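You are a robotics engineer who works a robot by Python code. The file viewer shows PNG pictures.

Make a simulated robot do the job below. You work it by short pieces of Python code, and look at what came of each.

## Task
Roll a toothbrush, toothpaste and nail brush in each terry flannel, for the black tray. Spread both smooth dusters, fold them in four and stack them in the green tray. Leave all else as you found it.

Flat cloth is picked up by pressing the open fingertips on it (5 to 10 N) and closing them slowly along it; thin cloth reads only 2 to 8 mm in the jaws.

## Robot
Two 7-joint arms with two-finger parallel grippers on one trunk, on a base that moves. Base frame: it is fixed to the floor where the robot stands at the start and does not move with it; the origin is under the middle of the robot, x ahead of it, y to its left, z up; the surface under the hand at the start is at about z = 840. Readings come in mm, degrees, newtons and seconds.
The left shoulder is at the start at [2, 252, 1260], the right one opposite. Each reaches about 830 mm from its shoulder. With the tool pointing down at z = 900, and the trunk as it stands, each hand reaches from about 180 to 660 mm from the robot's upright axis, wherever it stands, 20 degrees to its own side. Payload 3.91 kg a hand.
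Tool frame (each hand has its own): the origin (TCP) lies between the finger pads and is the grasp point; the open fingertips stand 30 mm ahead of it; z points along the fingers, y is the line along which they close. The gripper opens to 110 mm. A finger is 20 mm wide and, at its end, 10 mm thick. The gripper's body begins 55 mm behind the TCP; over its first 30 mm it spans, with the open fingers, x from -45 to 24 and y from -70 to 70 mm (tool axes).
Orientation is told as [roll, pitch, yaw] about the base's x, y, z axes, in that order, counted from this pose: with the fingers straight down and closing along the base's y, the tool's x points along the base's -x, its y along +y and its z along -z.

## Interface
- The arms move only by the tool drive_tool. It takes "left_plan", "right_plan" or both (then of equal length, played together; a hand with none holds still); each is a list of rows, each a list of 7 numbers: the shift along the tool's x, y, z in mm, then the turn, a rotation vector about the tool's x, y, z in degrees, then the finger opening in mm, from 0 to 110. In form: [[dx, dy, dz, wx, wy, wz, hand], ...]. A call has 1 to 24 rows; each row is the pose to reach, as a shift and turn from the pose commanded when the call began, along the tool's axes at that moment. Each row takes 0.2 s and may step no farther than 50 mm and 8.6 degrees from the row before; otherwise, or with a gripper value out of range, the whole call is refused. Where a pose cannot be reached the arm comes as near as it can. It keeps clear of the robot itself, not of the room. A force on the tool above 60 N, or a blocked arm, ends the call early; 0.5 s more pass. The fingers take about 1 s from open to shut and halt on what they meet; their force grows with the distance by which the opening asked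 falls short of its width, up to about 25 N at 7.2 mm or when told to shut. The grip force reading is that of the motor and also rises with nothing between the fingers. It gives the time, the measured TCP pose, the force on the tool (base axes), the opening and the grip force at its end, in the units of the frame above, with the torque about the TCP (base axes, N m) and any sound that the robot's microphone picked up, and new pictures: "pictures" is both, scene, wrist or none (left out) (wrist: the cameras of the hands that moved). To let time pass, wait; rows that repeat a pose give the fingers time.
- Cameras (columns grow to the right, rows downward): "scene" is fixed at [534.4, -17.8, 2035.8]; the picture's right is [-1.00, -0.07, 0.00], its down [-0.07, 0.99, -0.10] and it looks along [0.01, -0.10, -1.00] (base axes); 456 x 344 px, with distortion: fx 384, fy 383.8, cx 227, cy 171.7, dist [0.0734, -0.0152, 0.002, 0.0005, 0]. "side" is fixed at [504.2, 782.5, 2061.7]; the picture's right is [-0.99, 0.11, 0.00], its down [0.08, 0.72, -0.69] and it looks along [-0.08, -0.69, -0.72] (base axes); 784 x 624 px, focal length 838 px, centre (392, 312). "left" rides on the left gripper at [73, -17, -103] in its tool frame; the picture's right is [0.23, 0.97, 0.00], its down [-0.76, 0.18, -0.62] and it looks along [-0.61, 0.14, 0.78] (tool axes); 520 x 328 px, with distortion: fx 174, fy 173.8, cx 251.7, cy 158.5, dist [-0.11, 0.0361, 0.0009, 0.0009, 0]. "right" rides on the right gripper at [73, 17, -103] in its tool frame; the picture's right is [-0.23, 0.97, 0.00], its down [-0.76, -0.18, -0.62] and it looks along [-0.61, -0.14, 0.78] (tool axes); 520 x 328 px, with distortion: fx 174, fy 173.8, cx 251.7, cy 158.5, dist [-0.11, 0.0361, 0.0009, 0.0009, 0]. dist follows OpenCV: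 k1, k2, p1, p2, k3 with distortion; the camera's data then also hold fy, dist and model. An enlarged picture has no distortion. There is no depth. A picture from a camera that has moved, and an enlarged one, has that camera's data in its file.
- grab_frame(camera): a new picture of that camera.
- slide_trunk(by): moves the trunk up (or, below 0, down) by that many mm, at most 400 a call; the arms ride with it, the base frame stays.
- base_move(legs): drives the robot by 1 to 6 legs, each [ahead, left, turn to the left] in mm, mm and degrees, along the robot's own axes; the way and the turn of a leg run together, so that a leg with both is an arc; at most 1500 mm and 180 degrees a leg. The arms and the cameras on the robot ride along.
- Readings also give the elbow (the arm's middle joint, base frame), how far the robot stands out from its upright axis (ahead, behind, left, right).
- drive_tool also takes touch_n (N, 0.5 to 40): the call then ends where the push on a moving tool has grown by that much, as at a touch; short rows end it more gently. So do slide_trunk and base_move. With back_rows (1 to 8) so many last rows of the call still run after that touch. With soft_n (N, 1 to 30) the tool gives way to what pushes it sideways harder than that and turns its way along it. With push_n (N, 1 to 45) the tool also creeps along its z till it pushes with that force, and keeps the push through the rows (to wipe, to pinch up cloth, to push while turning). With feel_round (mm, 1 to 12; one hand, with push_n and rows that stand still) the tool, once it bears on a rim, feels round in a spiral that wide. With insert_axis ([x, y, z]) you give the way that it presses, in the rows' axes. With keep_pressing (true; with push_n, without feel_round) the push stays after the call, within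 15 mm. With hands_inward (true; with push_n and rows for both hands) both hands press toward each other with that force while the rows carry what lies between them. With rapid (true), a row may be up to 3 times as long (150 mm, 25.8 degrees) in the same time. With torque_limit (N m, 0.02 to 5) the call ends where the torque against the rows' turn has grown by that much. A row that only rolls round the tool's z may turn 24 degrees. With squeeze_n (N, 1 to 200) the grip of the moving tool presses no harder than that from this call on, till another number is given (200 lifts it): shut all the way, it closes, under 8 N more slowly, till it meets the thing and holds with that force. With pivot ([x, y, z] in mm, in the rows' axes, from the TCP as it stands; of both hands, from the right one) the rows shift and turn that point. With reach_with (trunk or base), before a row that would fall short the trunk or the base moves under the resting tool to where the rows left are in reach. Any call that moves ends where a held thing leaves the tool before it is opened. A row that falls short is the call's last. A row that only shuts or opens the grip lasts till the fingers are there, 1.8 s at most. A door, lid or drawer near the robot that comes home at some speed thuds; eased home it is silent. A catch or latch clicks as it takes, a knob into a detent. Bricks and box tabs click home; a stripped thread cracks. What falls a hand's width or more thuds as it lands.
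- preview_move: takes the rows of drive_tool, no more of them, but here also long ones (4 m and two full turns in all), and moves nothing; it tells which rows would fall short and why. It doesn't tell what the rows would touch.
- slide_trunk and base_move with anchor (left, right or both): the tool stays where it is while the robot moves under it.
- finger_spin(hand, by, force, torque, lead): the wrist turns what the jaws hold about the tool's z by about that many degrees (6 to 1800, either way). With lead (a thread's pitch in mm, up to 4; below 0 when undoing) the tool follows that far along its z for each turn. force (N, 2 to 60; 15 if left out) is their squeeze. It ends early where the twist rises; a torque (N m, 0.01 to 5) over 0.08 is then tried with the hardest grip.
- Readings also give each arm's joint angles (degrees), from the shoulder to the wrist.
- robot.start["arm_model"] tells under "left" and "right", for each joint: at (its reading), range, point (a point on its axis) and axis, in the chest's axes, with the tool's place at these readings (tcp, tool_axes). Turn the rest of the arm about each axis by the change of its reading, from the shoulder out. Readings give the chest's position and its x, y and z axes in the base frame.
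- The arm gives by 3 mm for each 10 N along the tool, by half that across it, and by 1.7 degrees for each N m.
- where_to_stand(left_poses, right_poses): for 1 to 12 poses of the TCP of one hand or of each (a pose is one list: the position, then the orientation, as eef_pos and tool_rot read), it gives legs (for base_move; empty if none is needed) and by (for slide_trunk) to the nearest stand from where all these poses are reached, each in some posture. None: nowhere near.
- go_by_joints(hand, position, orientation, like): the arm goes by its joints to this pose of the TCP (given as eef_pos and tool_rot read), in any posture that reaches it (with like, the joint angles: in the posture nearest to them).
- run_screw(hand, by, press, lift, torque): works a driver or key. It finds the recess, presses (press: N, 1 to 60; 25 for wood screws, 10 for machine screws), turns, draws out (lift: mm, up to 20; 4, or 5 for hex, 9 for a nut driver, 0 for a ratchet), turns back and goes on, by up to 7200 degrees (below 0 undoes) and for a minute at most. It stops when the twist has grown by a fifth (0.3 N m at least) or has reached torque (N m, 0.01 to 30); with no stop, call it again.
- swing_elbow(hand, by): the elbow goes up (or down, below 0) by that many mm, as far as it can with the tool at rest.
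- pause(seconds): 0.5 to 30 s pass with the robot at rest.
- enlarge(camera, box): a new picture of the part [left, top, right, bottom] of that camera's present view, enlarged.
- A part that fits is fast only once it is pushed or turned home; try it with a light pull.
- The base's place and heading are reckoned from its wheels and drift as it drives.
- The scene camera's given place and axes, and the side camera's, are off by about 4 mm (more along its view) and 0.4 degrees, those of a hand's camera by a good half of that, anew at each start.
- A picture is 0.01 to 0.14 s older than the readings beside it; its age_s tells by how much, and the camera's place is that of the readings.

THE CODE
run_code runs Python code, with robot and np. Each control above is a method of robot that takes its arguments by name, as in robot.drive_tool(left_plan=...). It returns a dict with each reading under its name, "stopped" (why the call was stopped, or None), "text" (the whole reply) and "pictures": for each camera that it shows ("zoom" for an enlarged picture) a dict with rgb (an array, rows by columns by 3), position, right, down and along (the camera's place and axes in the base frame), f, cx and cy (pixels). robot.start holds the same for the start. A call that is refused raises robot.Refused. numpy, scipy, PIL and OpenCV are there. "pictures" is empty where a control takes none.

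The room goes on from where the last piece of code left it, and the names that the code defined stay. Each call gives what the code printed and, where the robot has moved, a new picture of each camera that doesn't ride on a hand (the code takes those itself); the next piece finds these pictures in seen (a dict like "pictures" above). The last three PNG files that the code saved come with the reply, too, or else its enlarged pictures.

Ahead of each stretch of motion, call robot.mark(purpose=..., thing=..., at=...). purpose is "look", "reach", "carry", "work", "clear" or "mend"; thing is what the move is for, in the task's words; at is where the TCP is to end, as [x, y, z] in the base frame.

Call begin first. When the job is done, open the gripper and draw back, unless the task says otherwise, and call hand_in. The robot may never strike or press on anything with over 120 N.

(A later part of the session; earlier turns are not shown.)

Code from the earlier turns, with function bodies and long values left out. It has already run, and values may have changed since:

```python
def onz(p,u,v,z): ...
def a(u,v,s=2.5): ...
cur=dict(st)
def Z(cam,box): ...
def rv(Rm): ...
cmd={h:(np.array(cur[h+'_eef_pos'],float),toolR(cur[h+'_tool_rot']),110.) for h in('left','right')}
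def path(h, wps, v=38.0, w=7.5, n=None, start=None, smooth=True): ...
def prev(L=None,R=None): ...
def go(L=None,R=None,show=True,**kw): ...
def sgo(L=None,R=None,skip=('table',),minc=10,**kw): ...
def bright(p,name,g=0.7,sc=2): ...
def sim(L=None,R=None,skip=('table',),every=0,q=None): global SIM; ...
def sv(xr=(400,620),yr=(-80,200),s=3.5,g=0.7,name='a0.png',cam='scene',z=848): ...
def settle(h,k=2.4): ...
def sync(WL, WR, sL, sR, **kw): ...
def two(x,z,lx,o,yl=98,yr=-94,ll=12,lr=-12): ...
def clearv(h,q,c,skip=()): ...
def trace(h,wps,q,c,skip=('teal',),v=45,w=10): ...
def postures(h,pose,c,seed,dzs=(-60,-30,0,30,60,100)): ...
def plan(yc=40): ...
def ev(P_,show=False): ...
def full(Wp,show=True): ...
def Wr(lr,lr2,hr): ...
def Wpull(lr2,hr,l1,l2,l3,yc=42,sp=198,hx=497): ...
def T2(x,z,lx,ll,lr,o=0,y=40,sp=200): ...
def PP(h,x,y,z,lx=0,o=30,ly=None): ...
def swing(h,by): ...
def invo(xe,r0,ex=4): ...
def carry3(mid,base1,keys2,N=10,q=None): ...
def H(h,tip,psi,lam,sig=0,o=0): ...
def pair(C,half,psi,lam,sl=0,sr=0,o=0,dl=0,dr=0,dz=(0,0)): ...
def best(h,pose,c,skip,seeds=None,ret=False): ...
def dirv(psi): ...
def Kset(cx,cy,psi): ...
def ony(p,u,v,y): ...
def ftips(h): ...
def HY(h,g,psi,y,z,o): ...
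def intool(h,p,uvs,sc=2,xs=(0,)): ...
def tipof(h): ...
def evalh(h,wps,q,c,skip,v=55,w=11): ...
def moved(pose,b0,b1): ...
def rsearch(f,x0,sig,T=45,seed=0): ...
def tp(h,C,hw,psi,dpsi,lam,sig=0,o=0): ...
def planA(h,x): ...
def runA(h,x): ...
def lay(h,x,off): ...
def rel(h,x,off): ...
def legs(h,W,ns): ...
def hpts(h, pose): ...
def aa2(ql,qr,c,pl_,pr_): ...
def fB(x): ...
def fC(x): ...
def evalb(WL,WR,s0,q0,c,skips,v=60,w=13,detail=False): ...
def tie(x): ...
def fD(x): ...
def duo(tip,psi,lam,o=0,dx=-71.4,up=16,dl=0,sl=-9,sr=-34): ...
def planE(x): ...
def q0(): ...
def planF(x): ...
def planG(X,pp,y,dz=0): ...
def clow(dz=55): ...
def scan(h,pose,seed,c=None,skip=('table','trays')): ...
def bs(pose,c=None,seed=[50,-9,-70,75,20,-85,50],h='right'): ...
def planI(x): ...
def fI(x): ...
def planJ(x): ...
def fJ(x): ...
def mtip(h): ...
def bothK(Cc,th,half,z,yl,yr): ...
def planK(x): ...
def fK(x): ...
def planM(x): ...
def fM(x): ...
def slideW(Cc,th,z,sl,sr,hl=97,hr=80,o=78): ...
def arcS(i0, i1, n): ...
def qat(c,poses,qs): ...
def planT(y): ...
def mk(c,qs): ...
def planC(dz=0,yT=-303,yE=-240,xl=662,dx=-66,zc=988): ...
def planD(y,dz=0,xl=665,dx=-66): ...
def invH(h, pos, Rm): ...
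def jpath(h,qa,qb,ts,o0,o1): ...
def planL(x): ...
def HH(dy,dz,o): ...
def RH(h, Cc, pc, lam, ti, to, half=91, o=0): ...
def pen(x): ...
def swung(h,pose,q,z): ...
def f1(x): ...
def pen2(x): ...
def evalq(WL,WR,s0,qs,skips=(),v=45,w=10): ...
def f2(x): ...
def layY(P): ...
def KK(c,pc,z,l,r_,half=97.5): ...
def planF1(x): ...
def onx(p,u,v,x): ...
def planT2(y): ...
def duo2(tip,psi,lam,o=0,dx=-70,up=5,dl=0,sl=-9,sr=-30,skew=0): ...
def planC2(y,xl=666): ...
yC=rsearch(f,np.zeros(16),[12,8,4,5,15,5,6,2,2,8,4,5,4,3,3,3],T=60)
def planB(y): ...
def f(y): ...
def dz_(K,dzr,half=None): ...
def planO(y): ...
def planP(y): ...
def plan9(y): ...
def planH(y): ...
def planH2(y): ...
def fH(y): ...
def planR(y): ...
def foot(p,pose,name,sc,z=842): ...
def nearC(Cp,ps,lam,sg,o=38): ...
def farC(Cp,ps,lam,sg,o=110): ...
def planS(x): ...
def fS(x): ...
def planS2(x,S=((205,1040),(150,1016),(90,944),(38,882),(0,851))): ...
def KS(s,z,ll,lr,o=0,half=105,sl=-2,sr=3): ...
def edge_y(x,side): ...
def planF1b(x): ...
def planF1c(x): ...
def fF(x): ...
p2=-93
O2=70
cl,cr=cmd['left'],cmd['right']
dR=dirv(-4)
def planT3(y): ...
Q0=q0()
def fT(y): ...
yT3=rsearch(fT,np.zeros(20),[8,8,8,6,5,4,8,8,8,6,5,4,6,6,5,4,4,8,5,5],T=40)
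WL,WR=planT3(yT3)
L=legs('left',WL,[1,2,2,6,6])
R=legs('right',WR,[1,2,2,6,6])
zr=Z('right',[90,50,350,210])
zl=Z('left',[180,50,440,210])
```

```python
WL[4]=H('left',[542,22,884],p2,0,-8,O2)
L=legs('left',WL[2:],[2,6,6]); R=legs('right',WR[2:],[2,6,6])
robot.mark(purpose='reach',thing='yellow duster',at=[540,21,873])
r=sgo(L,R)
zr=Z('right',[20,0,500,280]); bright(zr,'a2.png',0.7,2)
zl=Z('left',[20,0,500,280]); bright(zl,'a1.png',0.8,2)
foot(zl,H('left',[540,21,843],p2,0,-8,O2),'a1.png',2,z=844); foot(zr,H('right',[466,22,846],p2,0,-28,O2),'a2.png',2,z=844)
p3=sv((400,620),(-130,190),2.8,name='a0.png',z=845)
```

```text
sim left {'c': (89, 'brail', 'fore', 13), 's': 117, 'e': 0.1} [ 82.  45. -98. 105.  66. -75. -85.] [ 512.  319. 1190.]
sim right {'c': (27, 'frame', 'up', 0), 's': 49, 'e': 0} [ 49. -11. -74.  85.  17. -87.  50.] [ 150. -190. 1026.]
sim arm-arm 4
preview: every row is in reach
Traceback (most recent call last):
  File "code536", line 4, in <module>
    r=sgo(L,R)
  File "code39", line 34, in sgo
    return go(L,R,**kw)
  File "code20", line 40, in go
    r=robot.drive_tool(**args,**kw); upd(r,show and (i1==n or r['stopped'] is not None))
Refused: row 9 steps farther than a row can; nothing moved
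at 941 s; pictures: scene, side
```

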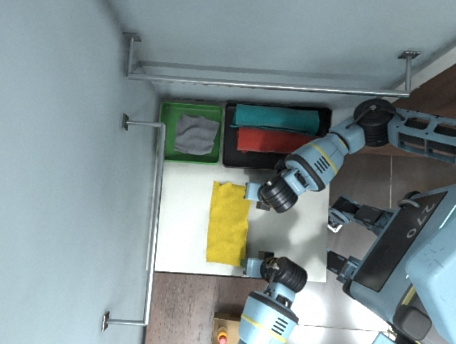

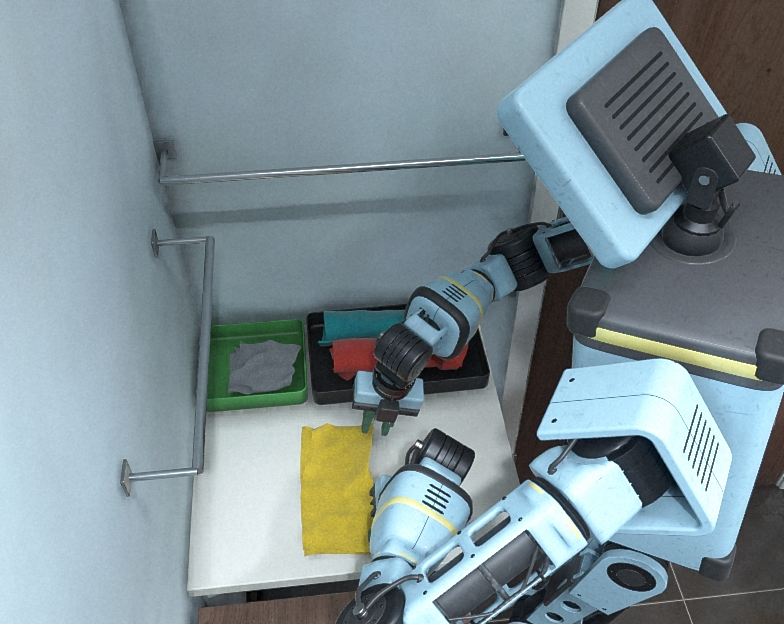

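```python
L=legs('left',WL[2:],[2,5,8]); R=legs('right',WR[2:],[2,5,8])
st=lambda P,h:max(np.degrees(np.linalg.norm(rv(b[1]@a_[1].T))) for a_,b in zip([cmd[h]]+P,P))
print(st(L,'left'),st(R,'right'))
robot.mark(purpose='reach',thing='yellow duster',at=[540,21,873])
r=sgo(L,R)
zr=Z('right',[20,0,500,280]); bright(zr,'a2.png',0.7,2)
zl=Z('left',[20,0,500,280]); bright(zl,'a1.png',0.8,2)
foot(zl,H('left',[540,21,843],p2,0,-8,O2),'a1.png',2,z=844); foot(zr,H('right',[466,22,846],p2,0,-28,O2),'a2.png',2,z=844)
p3=sv((400,620),(-130,190),2.8,name='a0.png',z=845)
```

```text
7.88806254272695 7.054222024376115
sim left {'c': (89, 'brail', 'fore', 14), 's': 117, 'e': 0.1} [ 82.  45. -98. 105.  66. -75. -85.] [ 512.  319. 1190.]
sim right {'c': (27, 'frame', 'up', 0), 's': 44, 'e': 0} [ 47. -12. -72.  85.  14. -87.  48.] [ 145. -182. 1019.]
sim arm-arm 4
preview: every row is in reach
t=944.1 stop=None
 l p=[537.7, 23.0, 914.1] rpy=[-0.3, 7.9, 176.6] w=70.0 gf=0.1 F=[0.0, -0.1, 0.1] q=[82, 45, -98, 105, 66, -76, -86] el=[512, 320, 1188] clr=[(90, 'brail', 'fore'), (129, 'bwall', 'hand')]
 r p=[451.8, 22.8, 912.0] rpy=[0.2, -27.6, -2.8] w=70.0 gf=0.0 F=[-0.1, 0.3, 0.4] q=[46, -12, -72, 85, 14, -88, 47] el=[144, -181, 1017] clr=[(94, 'black', 'up'), (99, 'frame', 'up')] ["left joints allow a turn about the tool's z of: [90.0, -290.0]", "right joints allow a turn about the tool's z of: [0.0, -170.0]", 'stops so far: 3']
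at 944 s; pictures: scene, side, a1.png, a2.png, a0.png
```

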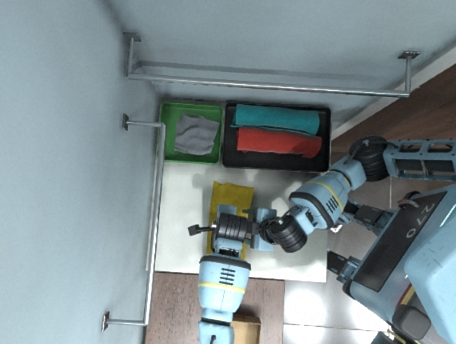

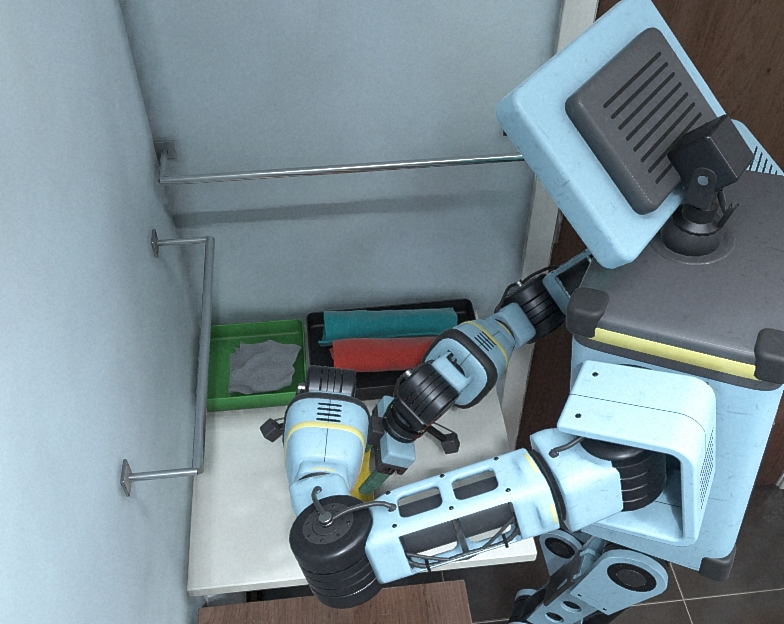

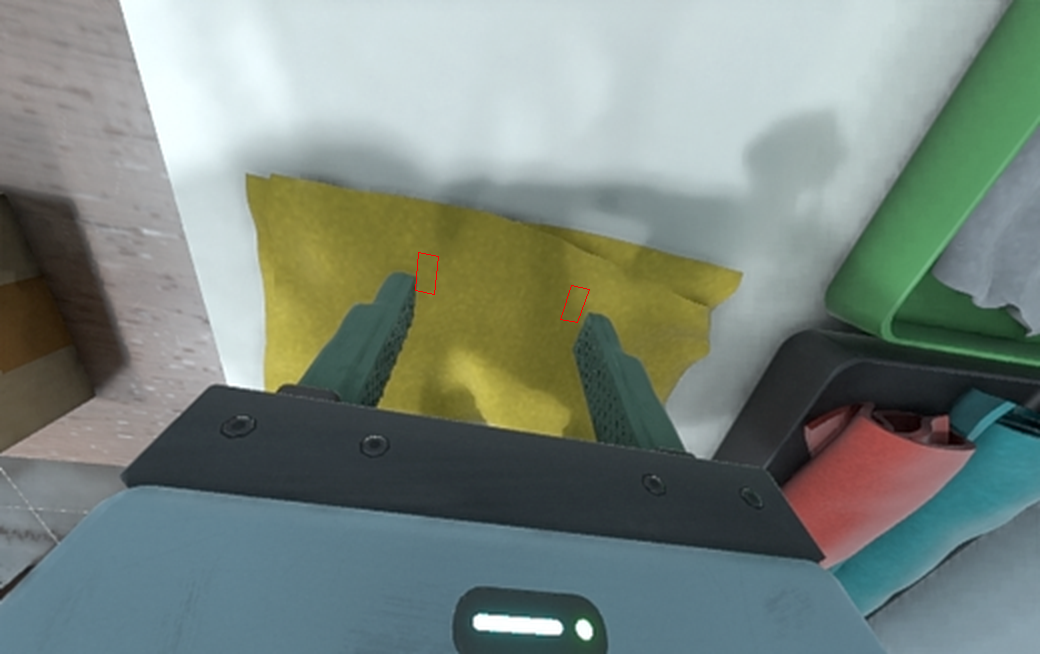

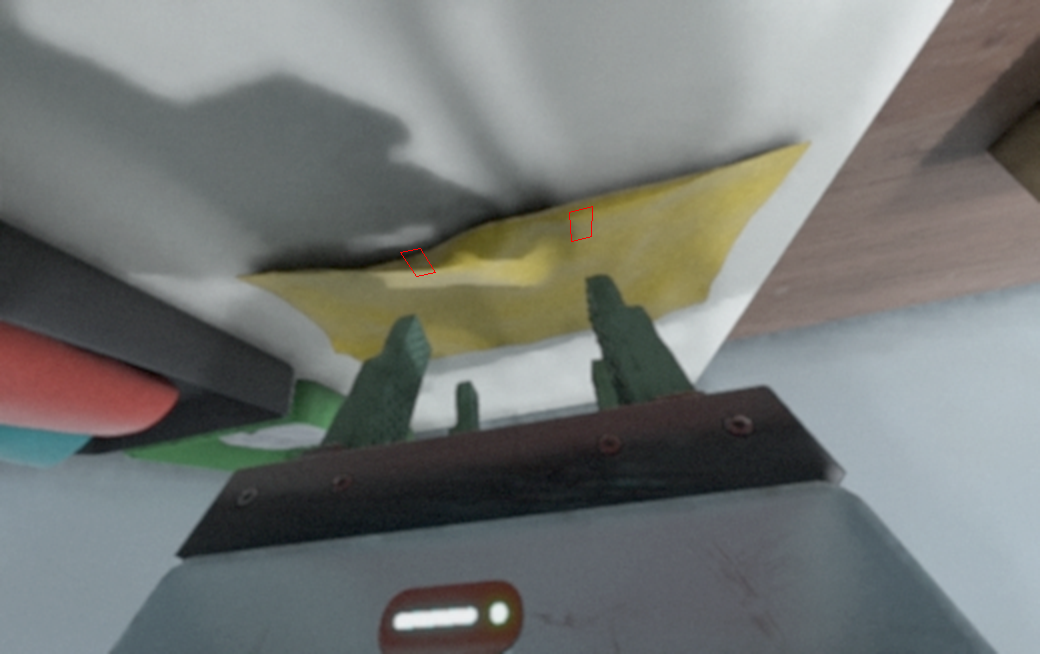

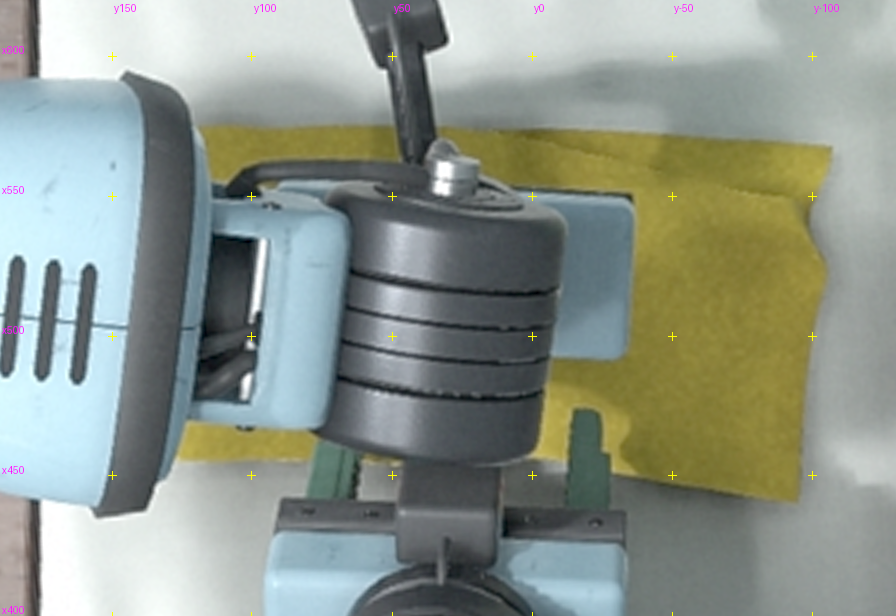

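```python
A_=[onz(zl,*a(u,v,2),z) for u,v,z in [(247,174,842),(272,175,845),(742,272,843),(708,304,848),(709,352,852),(480,212,845)]]
B_=[onz(zr,*a(u,v,2),z) for u,v,z in [(809,142,845),(240,278,846),(480,224,850),(420,258,848),(580,200,847)]]
print(np.round(A_,1)); print(np.round(B_,1))
print((A_[0]+A_[2])/2,(B_[0]+B_[1])/2)
```

```text
[[ 574.   142.7  842. ]
 [ 575.8  130.3  845. ]
 [ 569.1 -102.3  843. ]
 [ 550.9  -88.8  848. ]
 [ 525.3  -99.7  852. ]
 [ 575.8   37.9  845. ]]
[[456.4 150.  845. ]
 [440.6 -98.6 846. ]
 [445.8  19.3 850. ]
 [456.8 -13.9 848. ]
 [450.9  61.6 847. ]]
[571.54976978  20.19571211 842.5       ] [448.48754539  25.70938838 845.5       ]
at 944 s; pictures: none, as the robot has not moved
```

```python
kl=H('left',[542,22,849],p2,0,-8,O2); kr=H('right',[469,24,853],p2,0,-28,O2)
o,q=evalb([kl],[kr],cmd,q0(),None,('table',),v=45,w=10,detail=True)
L=path('left',[kl],n=3); R=path('right',[kr],n=3)
robot.mark(purpose='reach',thing='yellow duster',at=[float(v) for v in kl[0]])
r=sgo(L,R)
zr0=Z('right',[20,0,500,280]); bright(zr0,'a2.png',0.7,2)
zl0=Z('left',[20,0,500,280]); bright(zl0,'a1.png',0.8,2)
```

```text
0 (54, 'err') (18, 'j2') 37 [79, 43, -99, 101, 63, -72, -85] [45, -12, -73, 80, 13, -82, 47] [138, -176, 1011]
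sim left {'c': (95, 'brail', 'fore', 0), 's': 235, 'e': 0.2} [ 79.  43. -99. 101.  63. -72. -85.] [ 509.  314. 1171.]
sim right {'c': (92, 'black', 'up', 2), 's': 45, 'e': 0.2} [ 45. -12. -73.  80.  13. -82.  47.] [ 138. -176. 1011.]
sim arm-arm 11
preview: every row is in reach
t=945.3 stop=None
 l p=[537.8, 23.2, 878.5] rpy=[-0.3, 8.0, 176.7] w=70.0 gf=0.1 F=[-0.1, 0.0, 0.4] q=[78, 43, -99, 101, 63, -73, -86] el=[509, 314, 1171] clr=[(105, 'brail', 'fore'), (129, 'bwall', 'hand')]
 r p=[454.4, 23.9, 879.0] rpy=[0.2, -27.7, -2.8] w=70.0 gf=0.0 F=[-0.5, 0.4, 0.2] q=[47, -11, -76, 80, 16, -82, 50] el=[144, -185, 1019] clr=[(95, 'black', 'up'), (95, 'frame', 'up')] ["left joints allow a turn about the tool's z of: [90.0, -290.0]", "right joints allow a turn about the tool's z of: [0.0, -170.0]", 'stops so far: 3']
at 945 s; pictures: scene, side, a2.png, a1.png
```

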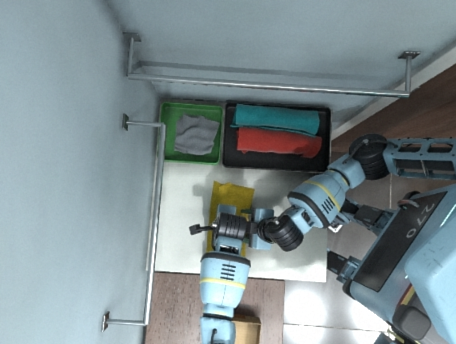

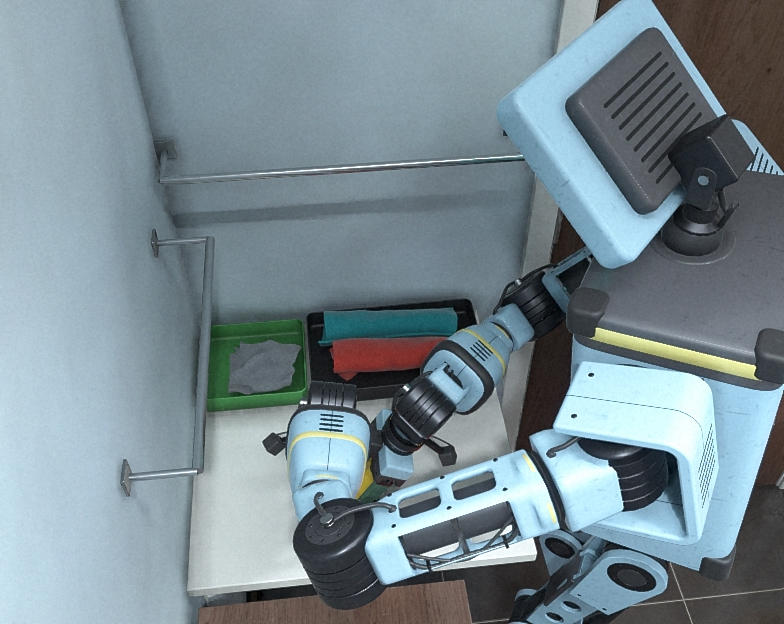

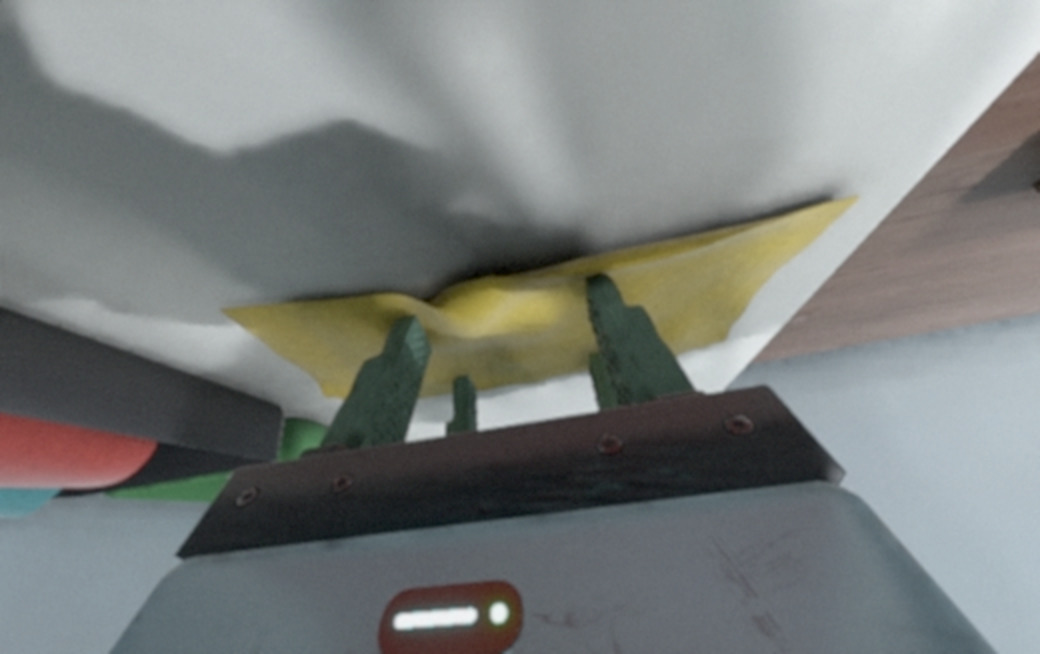

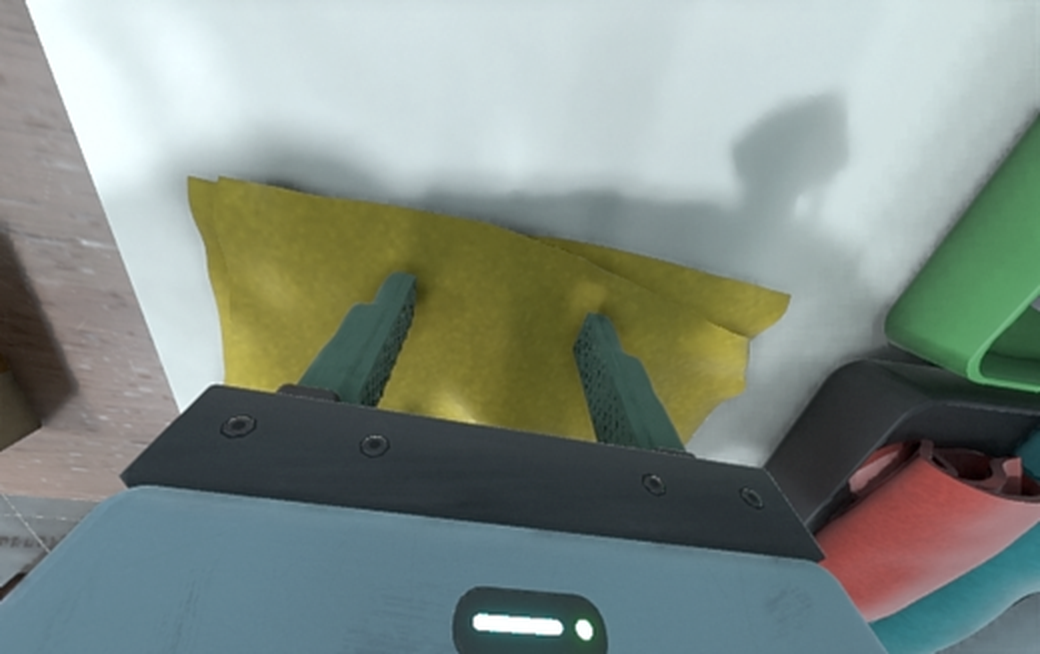

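```python
os_=[O2]*4+list(np.linspace(O2,26,8)[1:])
Pl={h:[(cmd[h][0],cmd[h][1],o) for o in os_] for h in('left','right')}
robot.mark(purpose='reach',thing='yellow duster',at=[538,23,873])
r=go(Pl['left'],Pl['right'],push_n=9,squeeze_n=25); settle('left'); settle('right'); print(mtip('left'),mtip('right'),cur['left_moment'],cur['right_moment'])
zr=Z('right',[80,40,440,240]); bright(zr,'a2.png',0.7,2)
zl=Z('left',[80,40,440,240]); bright(zl,'a1.png',0.8,2)
```

```text
t=948.4 stop=None
 l p=[538.7, 22.8, 871.7] rpy=[-0.2, 7.8, 176.9] w=24.5 gf=1.0 F=[0.7, 0.4, 8.8] q=[78, 43, -99, 100, 63, -72, -86] el=[508, 313, 1167] clr=[(108, 'brail', 'fore'), (128, 'black', 'hand')]
 r p=[459.5, 25.5, 873.3] rpy=[0.4, -27.9, -2.9] w=24.8 gf=1.2 F=[-1.2, -0.2, 10.0] q=[47, -12, -76, 78, 15, -80, 49] el=[146, -180, 1019] clr=[(96, 'black', 'up'), (100, 'frame', 'up')] ["left joints allow a turn about the tool's z of: [90.0, -290.0]", "right joints allow a turn about the tool's z of: [0.0, -170.0]", 'stops so far: 3']
[542.77114761  22.68438753 841.97774587] [473.53017132  24.99896855 846.7876772 ] [0.11, 0.03, -0.02] [-0.11, -0.12, -0.01]
at 948 s; pictures: scene, side, a2.png, a1.png
```

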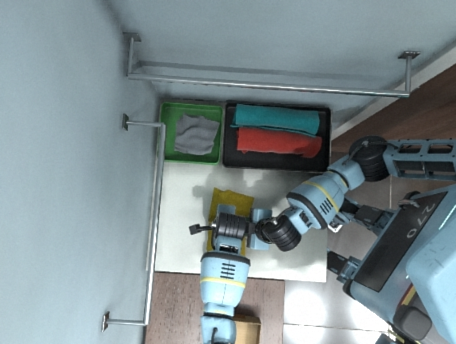

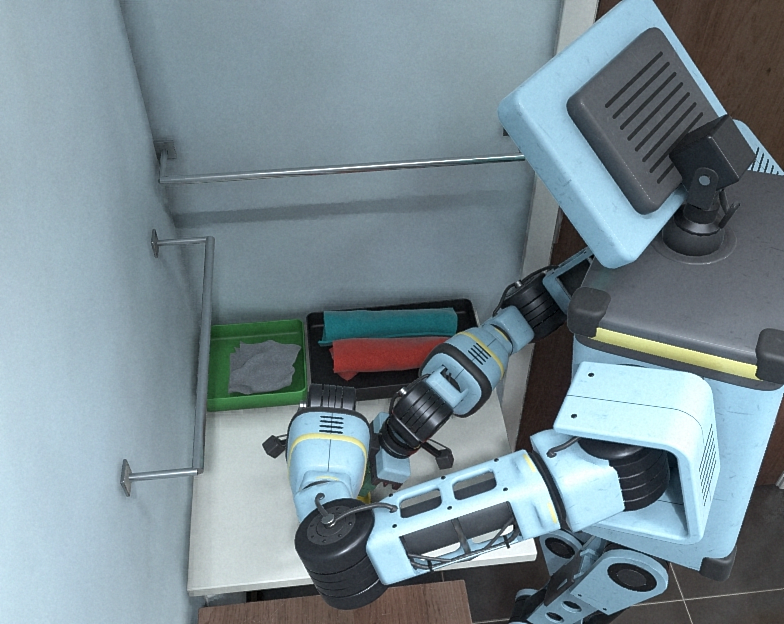

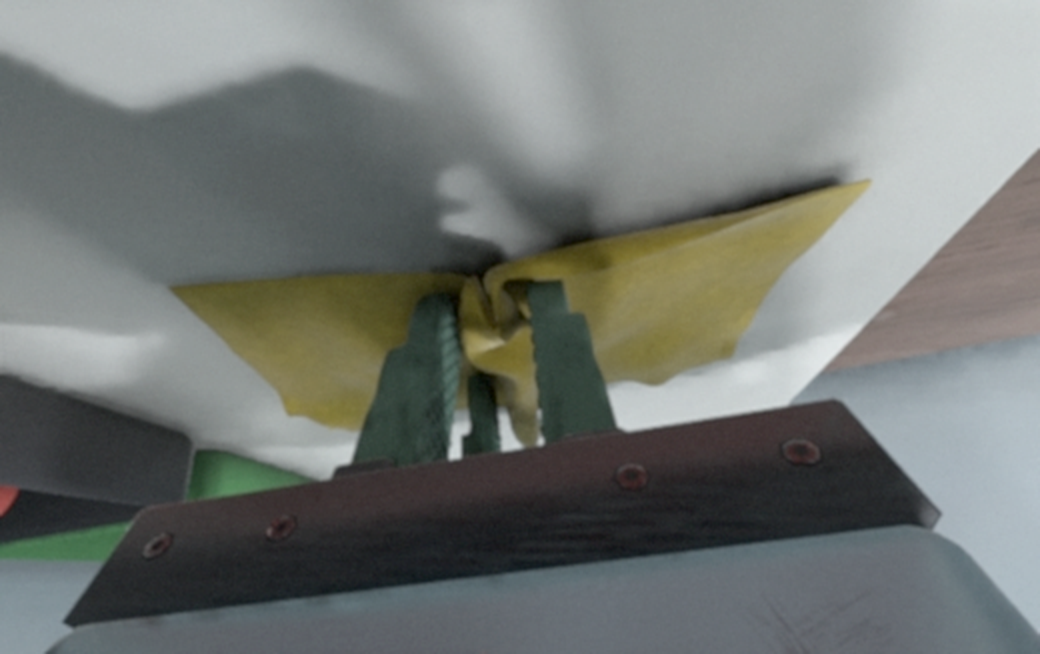

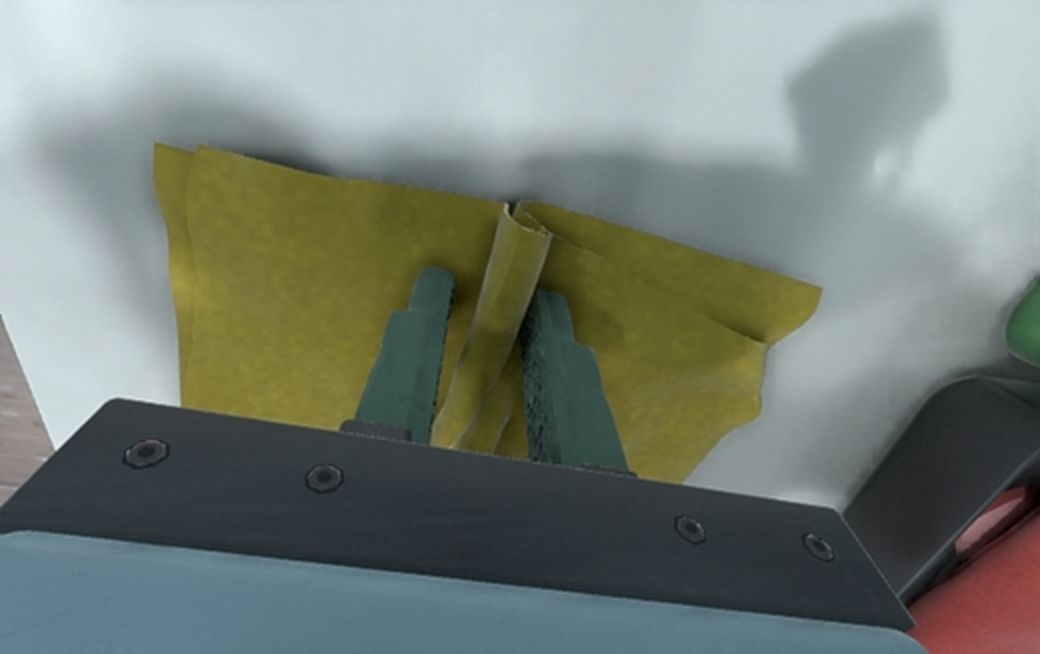

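```python
A1=[onz(zl,*a(u,v,2),z) for u,v,z in [(155,142,842),(198,146,845),(822,289,843),(767,344,848)]]
print(np.round(np.array(A1)-np.array(A_[:4]),1))
os_=[20,14,8,3,0,0]
Pl={h:[(cmd[h][0],cmd[h][1],o) for o in os_] for h in('left','right')}
r=go(Pl['left'],Pl['right'],push_n=8,squeeze_n=25); settle('left'); settle('right'); print(mtip('left'),mtip('right'))
zr=Z('right',[80,40,440,240]); bright(zr,'a2.png',0.7,2)
zl=Z('left',[80,40,440,240]); bright(zl,'a1.png',0.8,2)
zz=Z('left',[205,85,305,185]); bright(zz,'a0.png',0.6,1.6)
```

```text
[[  0.6 -23.7   0. ]
 [  0.3 -23.8   0. ]
 [ -3.   19.3   0. ]
 [ -4.4  18.4   0. ]]
t=955.4 stop=None
 l p=[538.9, 23.1, 871.7] rpy=[0.1, 7.8, 176.8] w=6.2 gf=18.4 F=[0.4, 0.3, 7.3] q=[78, 43, -99, 100, 63, -72, -86] el=[508, 314, 1167] clr=[(108, 'brail', 'fore'), (127, 'bwall', 'hand')]
 r p=[459.7, 25.1, 873.4] rpy=[0.3, -28.2, -2.8] w=3.2 gf=8.8 F=[-1.7, 0.2, 9.6] q=[47, -12, -76, 78, 15, -80, 49] el=[145, -181, 1019] clr=[(96, 'black', 'up'), (100, 'frame', 'up')] ["left joints allow a turn about the tool's z of: [90.0, -290.0]", "right joints allow a turn about the tool's z of: [0.0, -170.0]", 'stops so far: 3']
[542.9621898   22.82044671 841.97761006] [473.8670773   24.56438099 846.96125886]
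at 955 s; pictures: scene, side, a2.png, a1.png, a0.png
```

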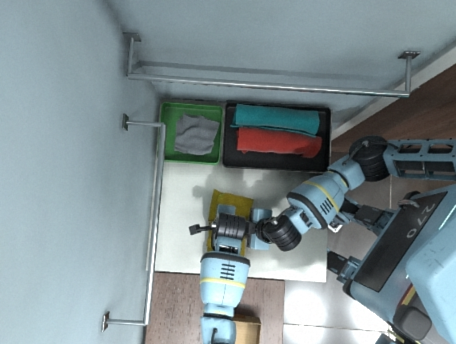

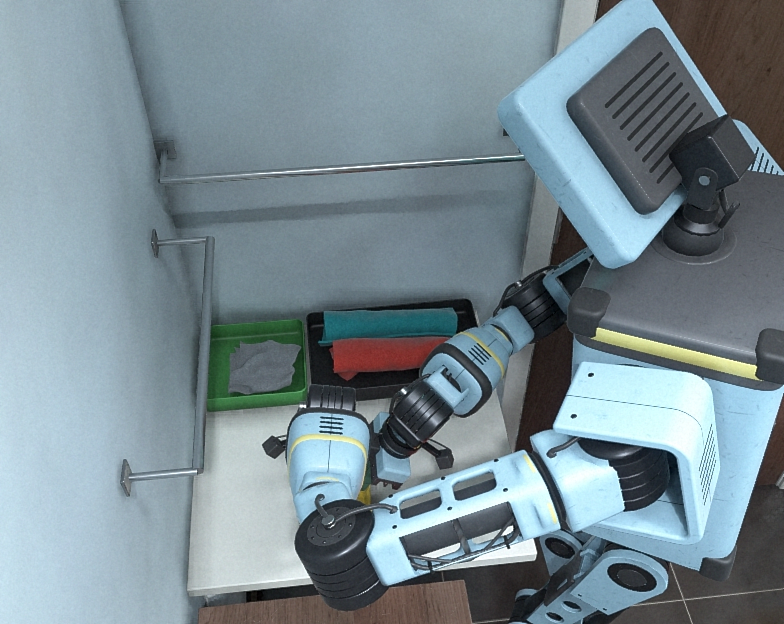

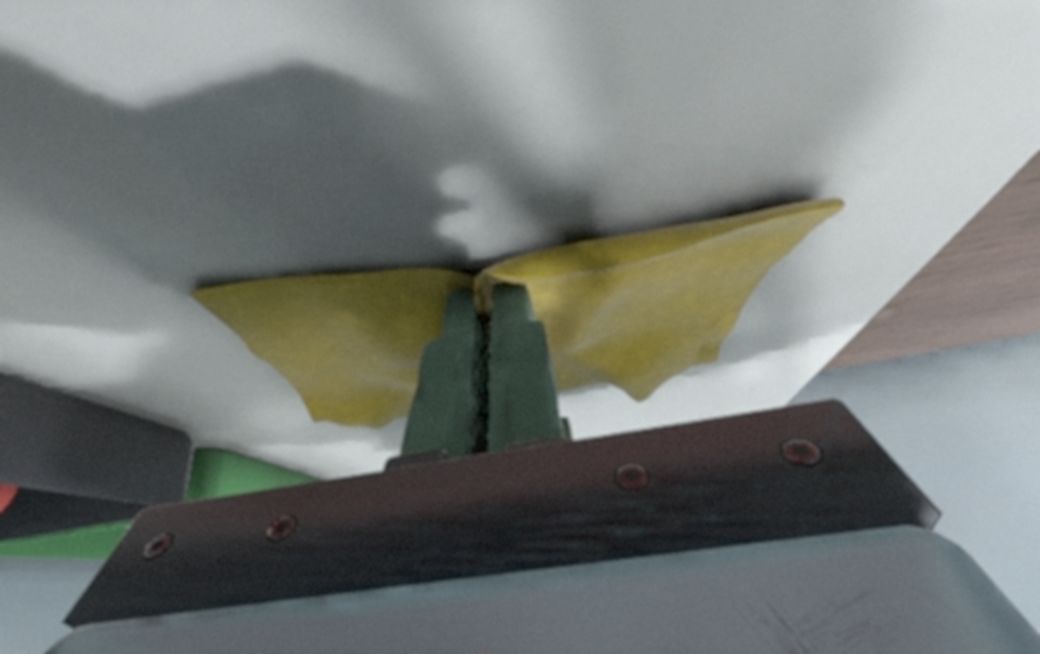

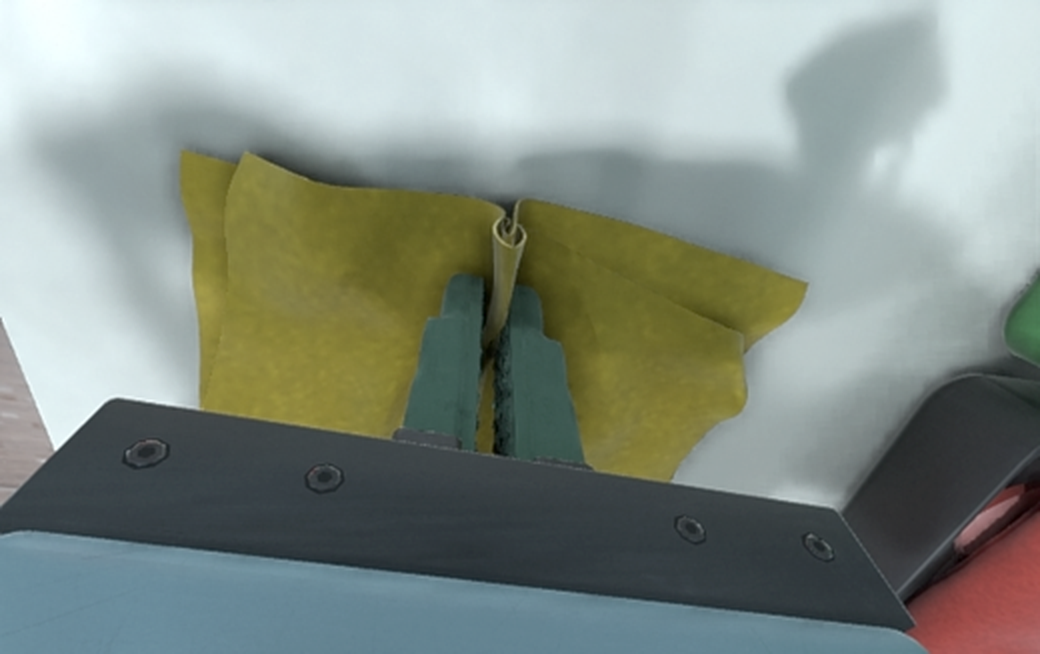

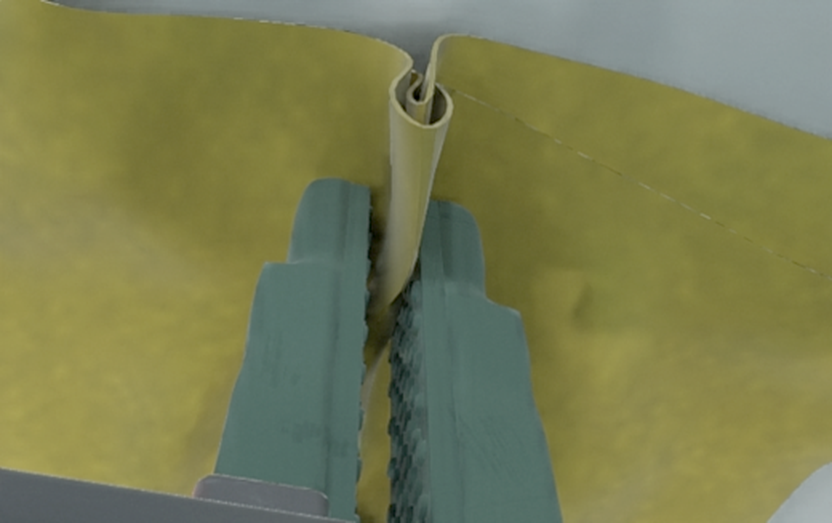

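```python
def planC3(y,xl=661):
    D=lambda P,ps,lam,up,dl,sl,sr,sk: duo2(P,ps,lam,dx=-69,up=up,dl=dl,sl=sl,sr=sr,skew=sk)
    K=[D([540,20,888],-93,0,5,0,-8,-28,-2),
       D([540+y[0],10+y[1],950],-90+y[2],-3+y[3],5,0,-8,-28,-2),
       D([580+y[4],-105,988],-98+y[5],-16+y[6],6,0,-11+y[7],-32+y[8],-2),
       D([636+y[9],-228,988],-95+y[10],-45+y[11],7,0,-11+y[7],-33+y[8],-1),
       D([xl,-312,962],-92,-58+y[12],7,y[13],-11+y[7],-32+y[8],0),
       D([xl,-300,942],-92,-56+y[12],7,1+y[13],-11+y[7],-32+y[8],0),
       D([xl,-270,926],-92,-52+y[12],7,3+y[13],-11+y[7],-32+y[8],0),
       D([xl,-244,896],-92,-45+y[14],6,6+y[15],-11+y[7],-31+y[8],0),
       D([xl,-222,872],-92,-40+y[14],5,9+y[15],-11+y[7],-30+y[8],0)]
    return [k[0] for k in K],[k[1] for k in K]
Q0=q0()
y0=yC.copy(); y0[:4]=0
o,q=evalb(*planC3(y0),cmd,Q0,None,('table','trays'),v=45,w=10,detail=True)
def fC(y):
    o,q=evalb(*planC3(y),cmd,Q0,None,('table','trays'),v=80,w=16)
    m=np.minimum(o[1:],28)
    return m.min()+0.2*m.mean()-0.004*(y**2).sum()-0.02*(y[[7,8,13,15]]**2).sum()
yC3=rsearch(fC,y0,[8,8,4,4,8,4,5,2,3,6,4,4,3,2,3,2],T=45); print(yC3.round(1))
o,q=evalb(*planC3(yC3),cmd,Q0,None,('table','trays'),v=45,w=10,detail=True)
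```

```text
0 (54, 'err') (19, 'j2') 33 [82, 44, -97, 105, 66, -77, -85] [49, -12, -73, 84, 17, -87, 49] [153, -187, 1029]
1 (54, 'err') (19, 'j2') 33 [87, 46, -93, 109, 71, -81, -82] [55, -12, -70, 90, 21, -96, 45] [171, -199, 1052]
2 (54, 'err') (30, 'j2') 34 [90, 32, -90, 91, 74, -77, -100] [60, -7, -67, 90, 15, -98, 50] [176, -237, 1071]
3 (30, 'brail wrist') (20, 'frame up') 39 [76, 28, -78, 73, 73, -37, -102] [72, -4, -84, 72, 6, -90, 28] [197, -266, 1125]
4 (31, 'bwall hand') (13, 'frame up') 36 [73, 8, -70, 41, 91, -29, -131] [73, -3, -89, 58, 2, -78, 26] [195, -272, 1126]
5 (31, 'bwall hand') (22, 'frame up') 37 [72, 9, -71, 41, 90, -29, -130] [71, -4, -88, 56, 2, -76, 27] [195, -263, 1118]
6 (31, 'bwall hand') (34, 'frame up') 39 [72, 15, -75, 49, 85, -30, -122] [70, -6, -86, 56, 4, -76, 29] [196, -251, 1111]
7 (31, 'bwall hand') (38, 'frame up') 38 [72, 16, -79, 50, 82, -33, -119] [67, -7, -82, 54, 9, -71, 31] [193, -244, 1101]
8 (32, 'bwall hand') (39, 'j2') 37 [72, 18, -81, 50, 79, -35, -117] [65, -8, -79, 51, 13, -67, 31] [192, -234, 1094]
evals 149 score 32.5
[-0.5  1.9  5.9  2.1  0.9 -0.5  9.8 -1.5 -2.  -1.3  1.3 -5.8 -4.1 -2.9
  1.5  0.4]
0 (54, 'err') (19, 'j2') 33 [82, 44, -97, 105, 66, -77, -85] [49, -12, -73, 84, 17, -87, 49] [153, -187, 1029]
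1 (54, 'err') (29, 'j2') 33 [87, 45, -93, 108, 72, -84, -76] [55, -9, -69, 92, 26, -92, 40] [166, -216, 1050]
2 (54, 'err') (36, 'frame up') 33 [90, 30, -90, 89, 72, -79, -94] [60, -5, -65, 90, 20, -95, 44] [173, -249, 1074]
3 (33, 'brail wrist') (27, 'frame up') 35 [75, 29, -77, 74, 72, -35, -101] [73, -6, -85, 69, 6, -92, 28] [202, -256, 1127]
4 (32, 'bwall hand') (29, 'frame up') 29 [70, 10, -67, 42, 95, -24, -137] [73, -7, -92, 52, -1, -80, 26] [202, -253, 1125]
5 (32, 'bwall hand') (42, 'j2') 29 [69, 11, -68, 43, 94, -24, -136] [71, -8, -92, 50, 0, -78, 27] [202, -242, 1118]
6 (33, 'bwall hand') (30, 'j2') 34 [70, 16, -74, 50, 89, -24, -126] [70, -10, -90, 50, 2, -78, 29] [203, -230, 1113]
7 (33, 'bwall hand') (36, 'j2') 34 [73, 17, -82, 50, 81, -32, -116] [68, -8, -81, 53, 11, -72, 30] [196, -239, 1104]
8 (34, 'bwall hand') (33, 'j2') 33 [73, 17, -84, 51, 79, -35, -114] [66, -9, -78, 50, 15, -68, 30] [195, -229, 1097]
at 955 s; pictures: none, as the robot has not moved
```

```python
WL,WR=planC3(yC3)
L,R=sync(WL[:1],WR[:1],cmd['left'],cmd['right'],v=14,w=6); print(len(L))
robot.mark(purpose='carry',thing='yellow duster',at=[float(v) for v in WL[-1][0]])
r=sgo(L,R,skip=('table','trays'))
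zr=Z('right',[130,40,400,220]); bright(zr,'a2.png',0.7,1.8)
zl=Z('left',[130,40,400,220]); bright(zl,'a1.png',0.8,1.8)
zz=Z('left',[205,75,305,175]); bright(zz,'a0.png',0.6,1.6)
```

```text
4
sim left {'c': (90, 'brail', 'fore', 3), 's': 235, 'e': 0.2} [ 82.  44. -97. 105.  66. -77. -85.] [ 512.  319. 1188.]
sim right {'c': (93, 'frame', 'up', 3), 's': 52, 'e': 0.2} [ 49. -12. -73.  84.  17. -87.  49.] [ 153. -187. 1029.]
sim arm-arm 7
preview: every row is in reach
t=957.2 stop=None
 l p=[535.8, 20.9, 916.7] rpy=[-0.3, 8.0, 176.9] w=2.8 gf=25.0 F=[-0.3, -0.4, 0.1] q=[81, 44, -97, 105, 66, -77, -85] el=[512, 319, 1186] clr=[(90, 'brail', 'fore'), (131, 'bwall', 'hand')]
 r p=[457.2, 21.8, 919.4] rpy=[0.2, -27.6, -3.2] w=3.2 gf=8.1 F=[0.0, 0.4, 0.1] q=[49, -12, -73, 84, 17, -88, 49] el=[153, -186, 1028] clr=[(94, 'frame', 'up'), (100, 'black', 'up')] ["left joints allow a turn about the tool's z of: [90.0, -290.0]", "right joints allow a turn about the tool's z of: [0.0, -160.0]", 'stops so far: 3']
at 957 s; pictures: scene, side, a2.png, a1.png, a0.png
```

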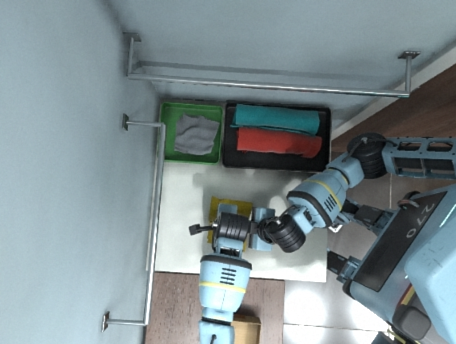

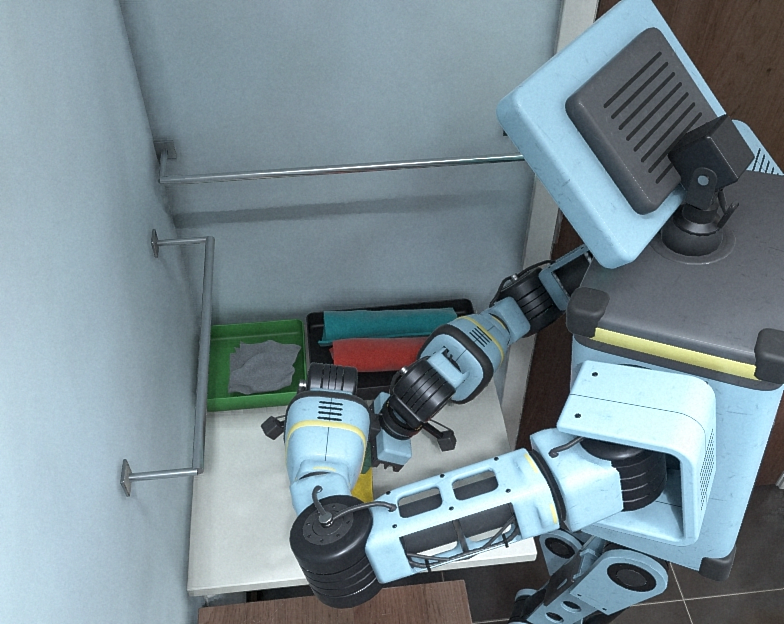

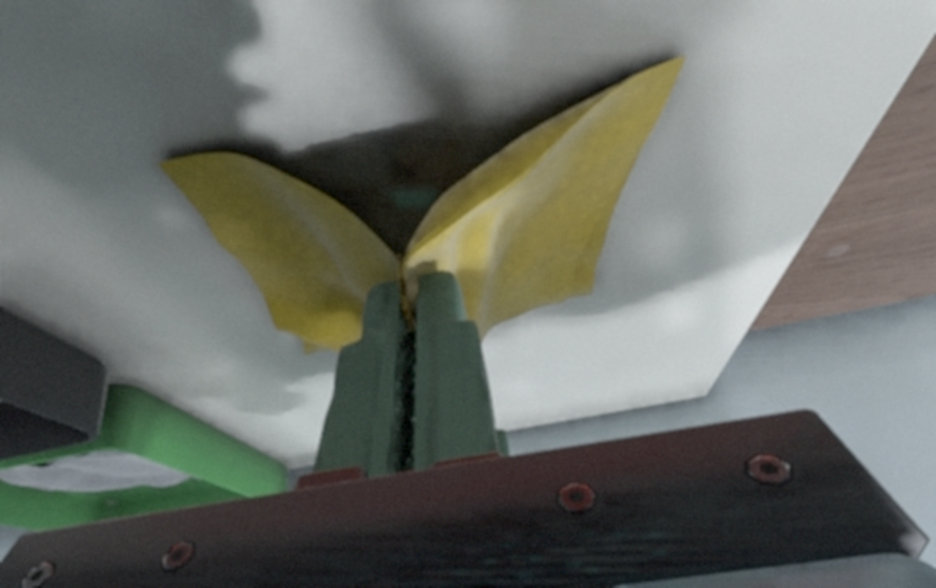

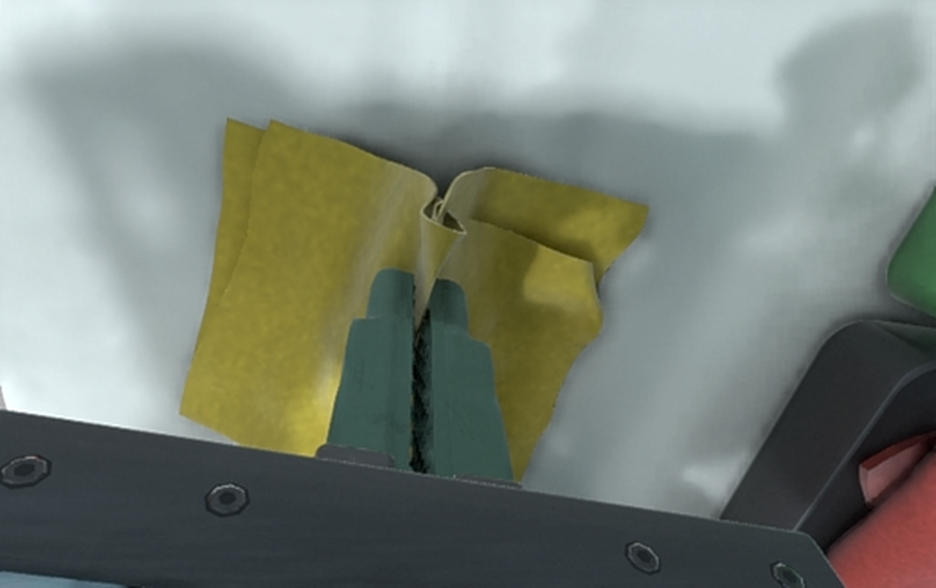

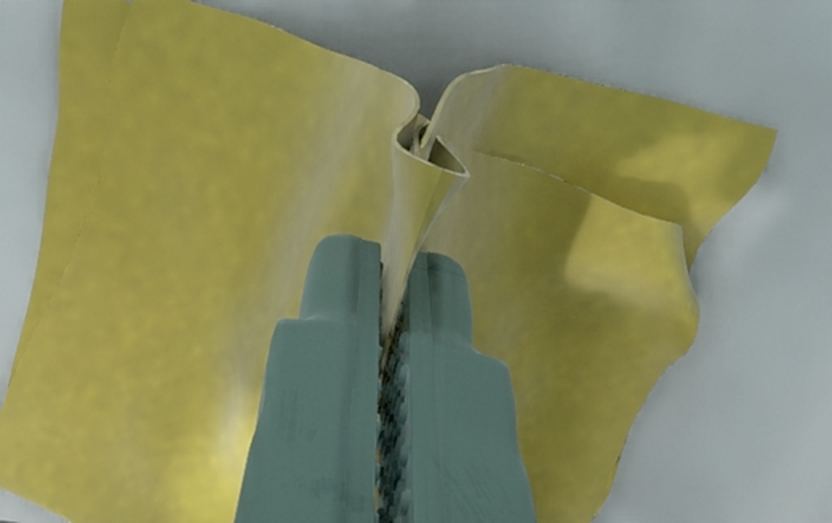

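```python
L,R=sync(WL[1:2],WR[1:2],cmd['left'],cmd['right'],v=16,w=6); print(len(L))
r=sgo(L,R,skip=('table','trays'))
zr=Z('right',[170,20,370,190]); bright(zr,'a2.png',0.7,1.8)
zl=Z('left',[170,40,350,190]); bright(zl,'a1.png',0.8,1.8)
zz=Z('left',[205,75,305,175]); bright(zz,'a0.png',0.6,1.6)
```

```text
5
sim left {'c': (74, 'brail', 'fore', 4), 's': 233, 'e': 0.2} [ 86.  45. -92. 108.  72. -84. -76.] [ 517.  318. 1211.]
sim right {'c': (65, 'frame', 'up', 4), 's': 62, 'e': 0.3} [ 55.  -9. -69.  92.  25. -93.  40.] [ 166. -215. 1049.]
sim arm-arm 7
preview: every row is in reach
t=958.8 stop=None
 l p=[535.0, 12.3, 978.4] rpy=[0.7, 7.9, -173.8] w=2.8 gf=24.6 F=[-0.1, -0.3, 0.1] q=[86, 45, -92, 108, 71, -84, -76] el=[517, 317, 1209] clr=[(75, 'brail', 'fore'), (135, 'bwall', 'hand')]
 r p=[457.7, 0.5, 981.1] rpy=[-0.9, -27.5, 6.0] w=3.2 gf=9.1 F=[-0.4, 0.9, 0.1] q=[55, -9, -69, 92, 26, -93, 40] el=[167, -216, 1050] clr=[(64, 'frame', 'up'), (82, 'rwall', 'up')] ["left joints allow a turn about the tool's z of: [100.0, -260.0]", "right joints allow a turn about the tool's z of: [30.0, -160.0]", 'stops so far: 3']
at 960 s; pictures: scene, side, a2.png, a1.png, a0.png
```

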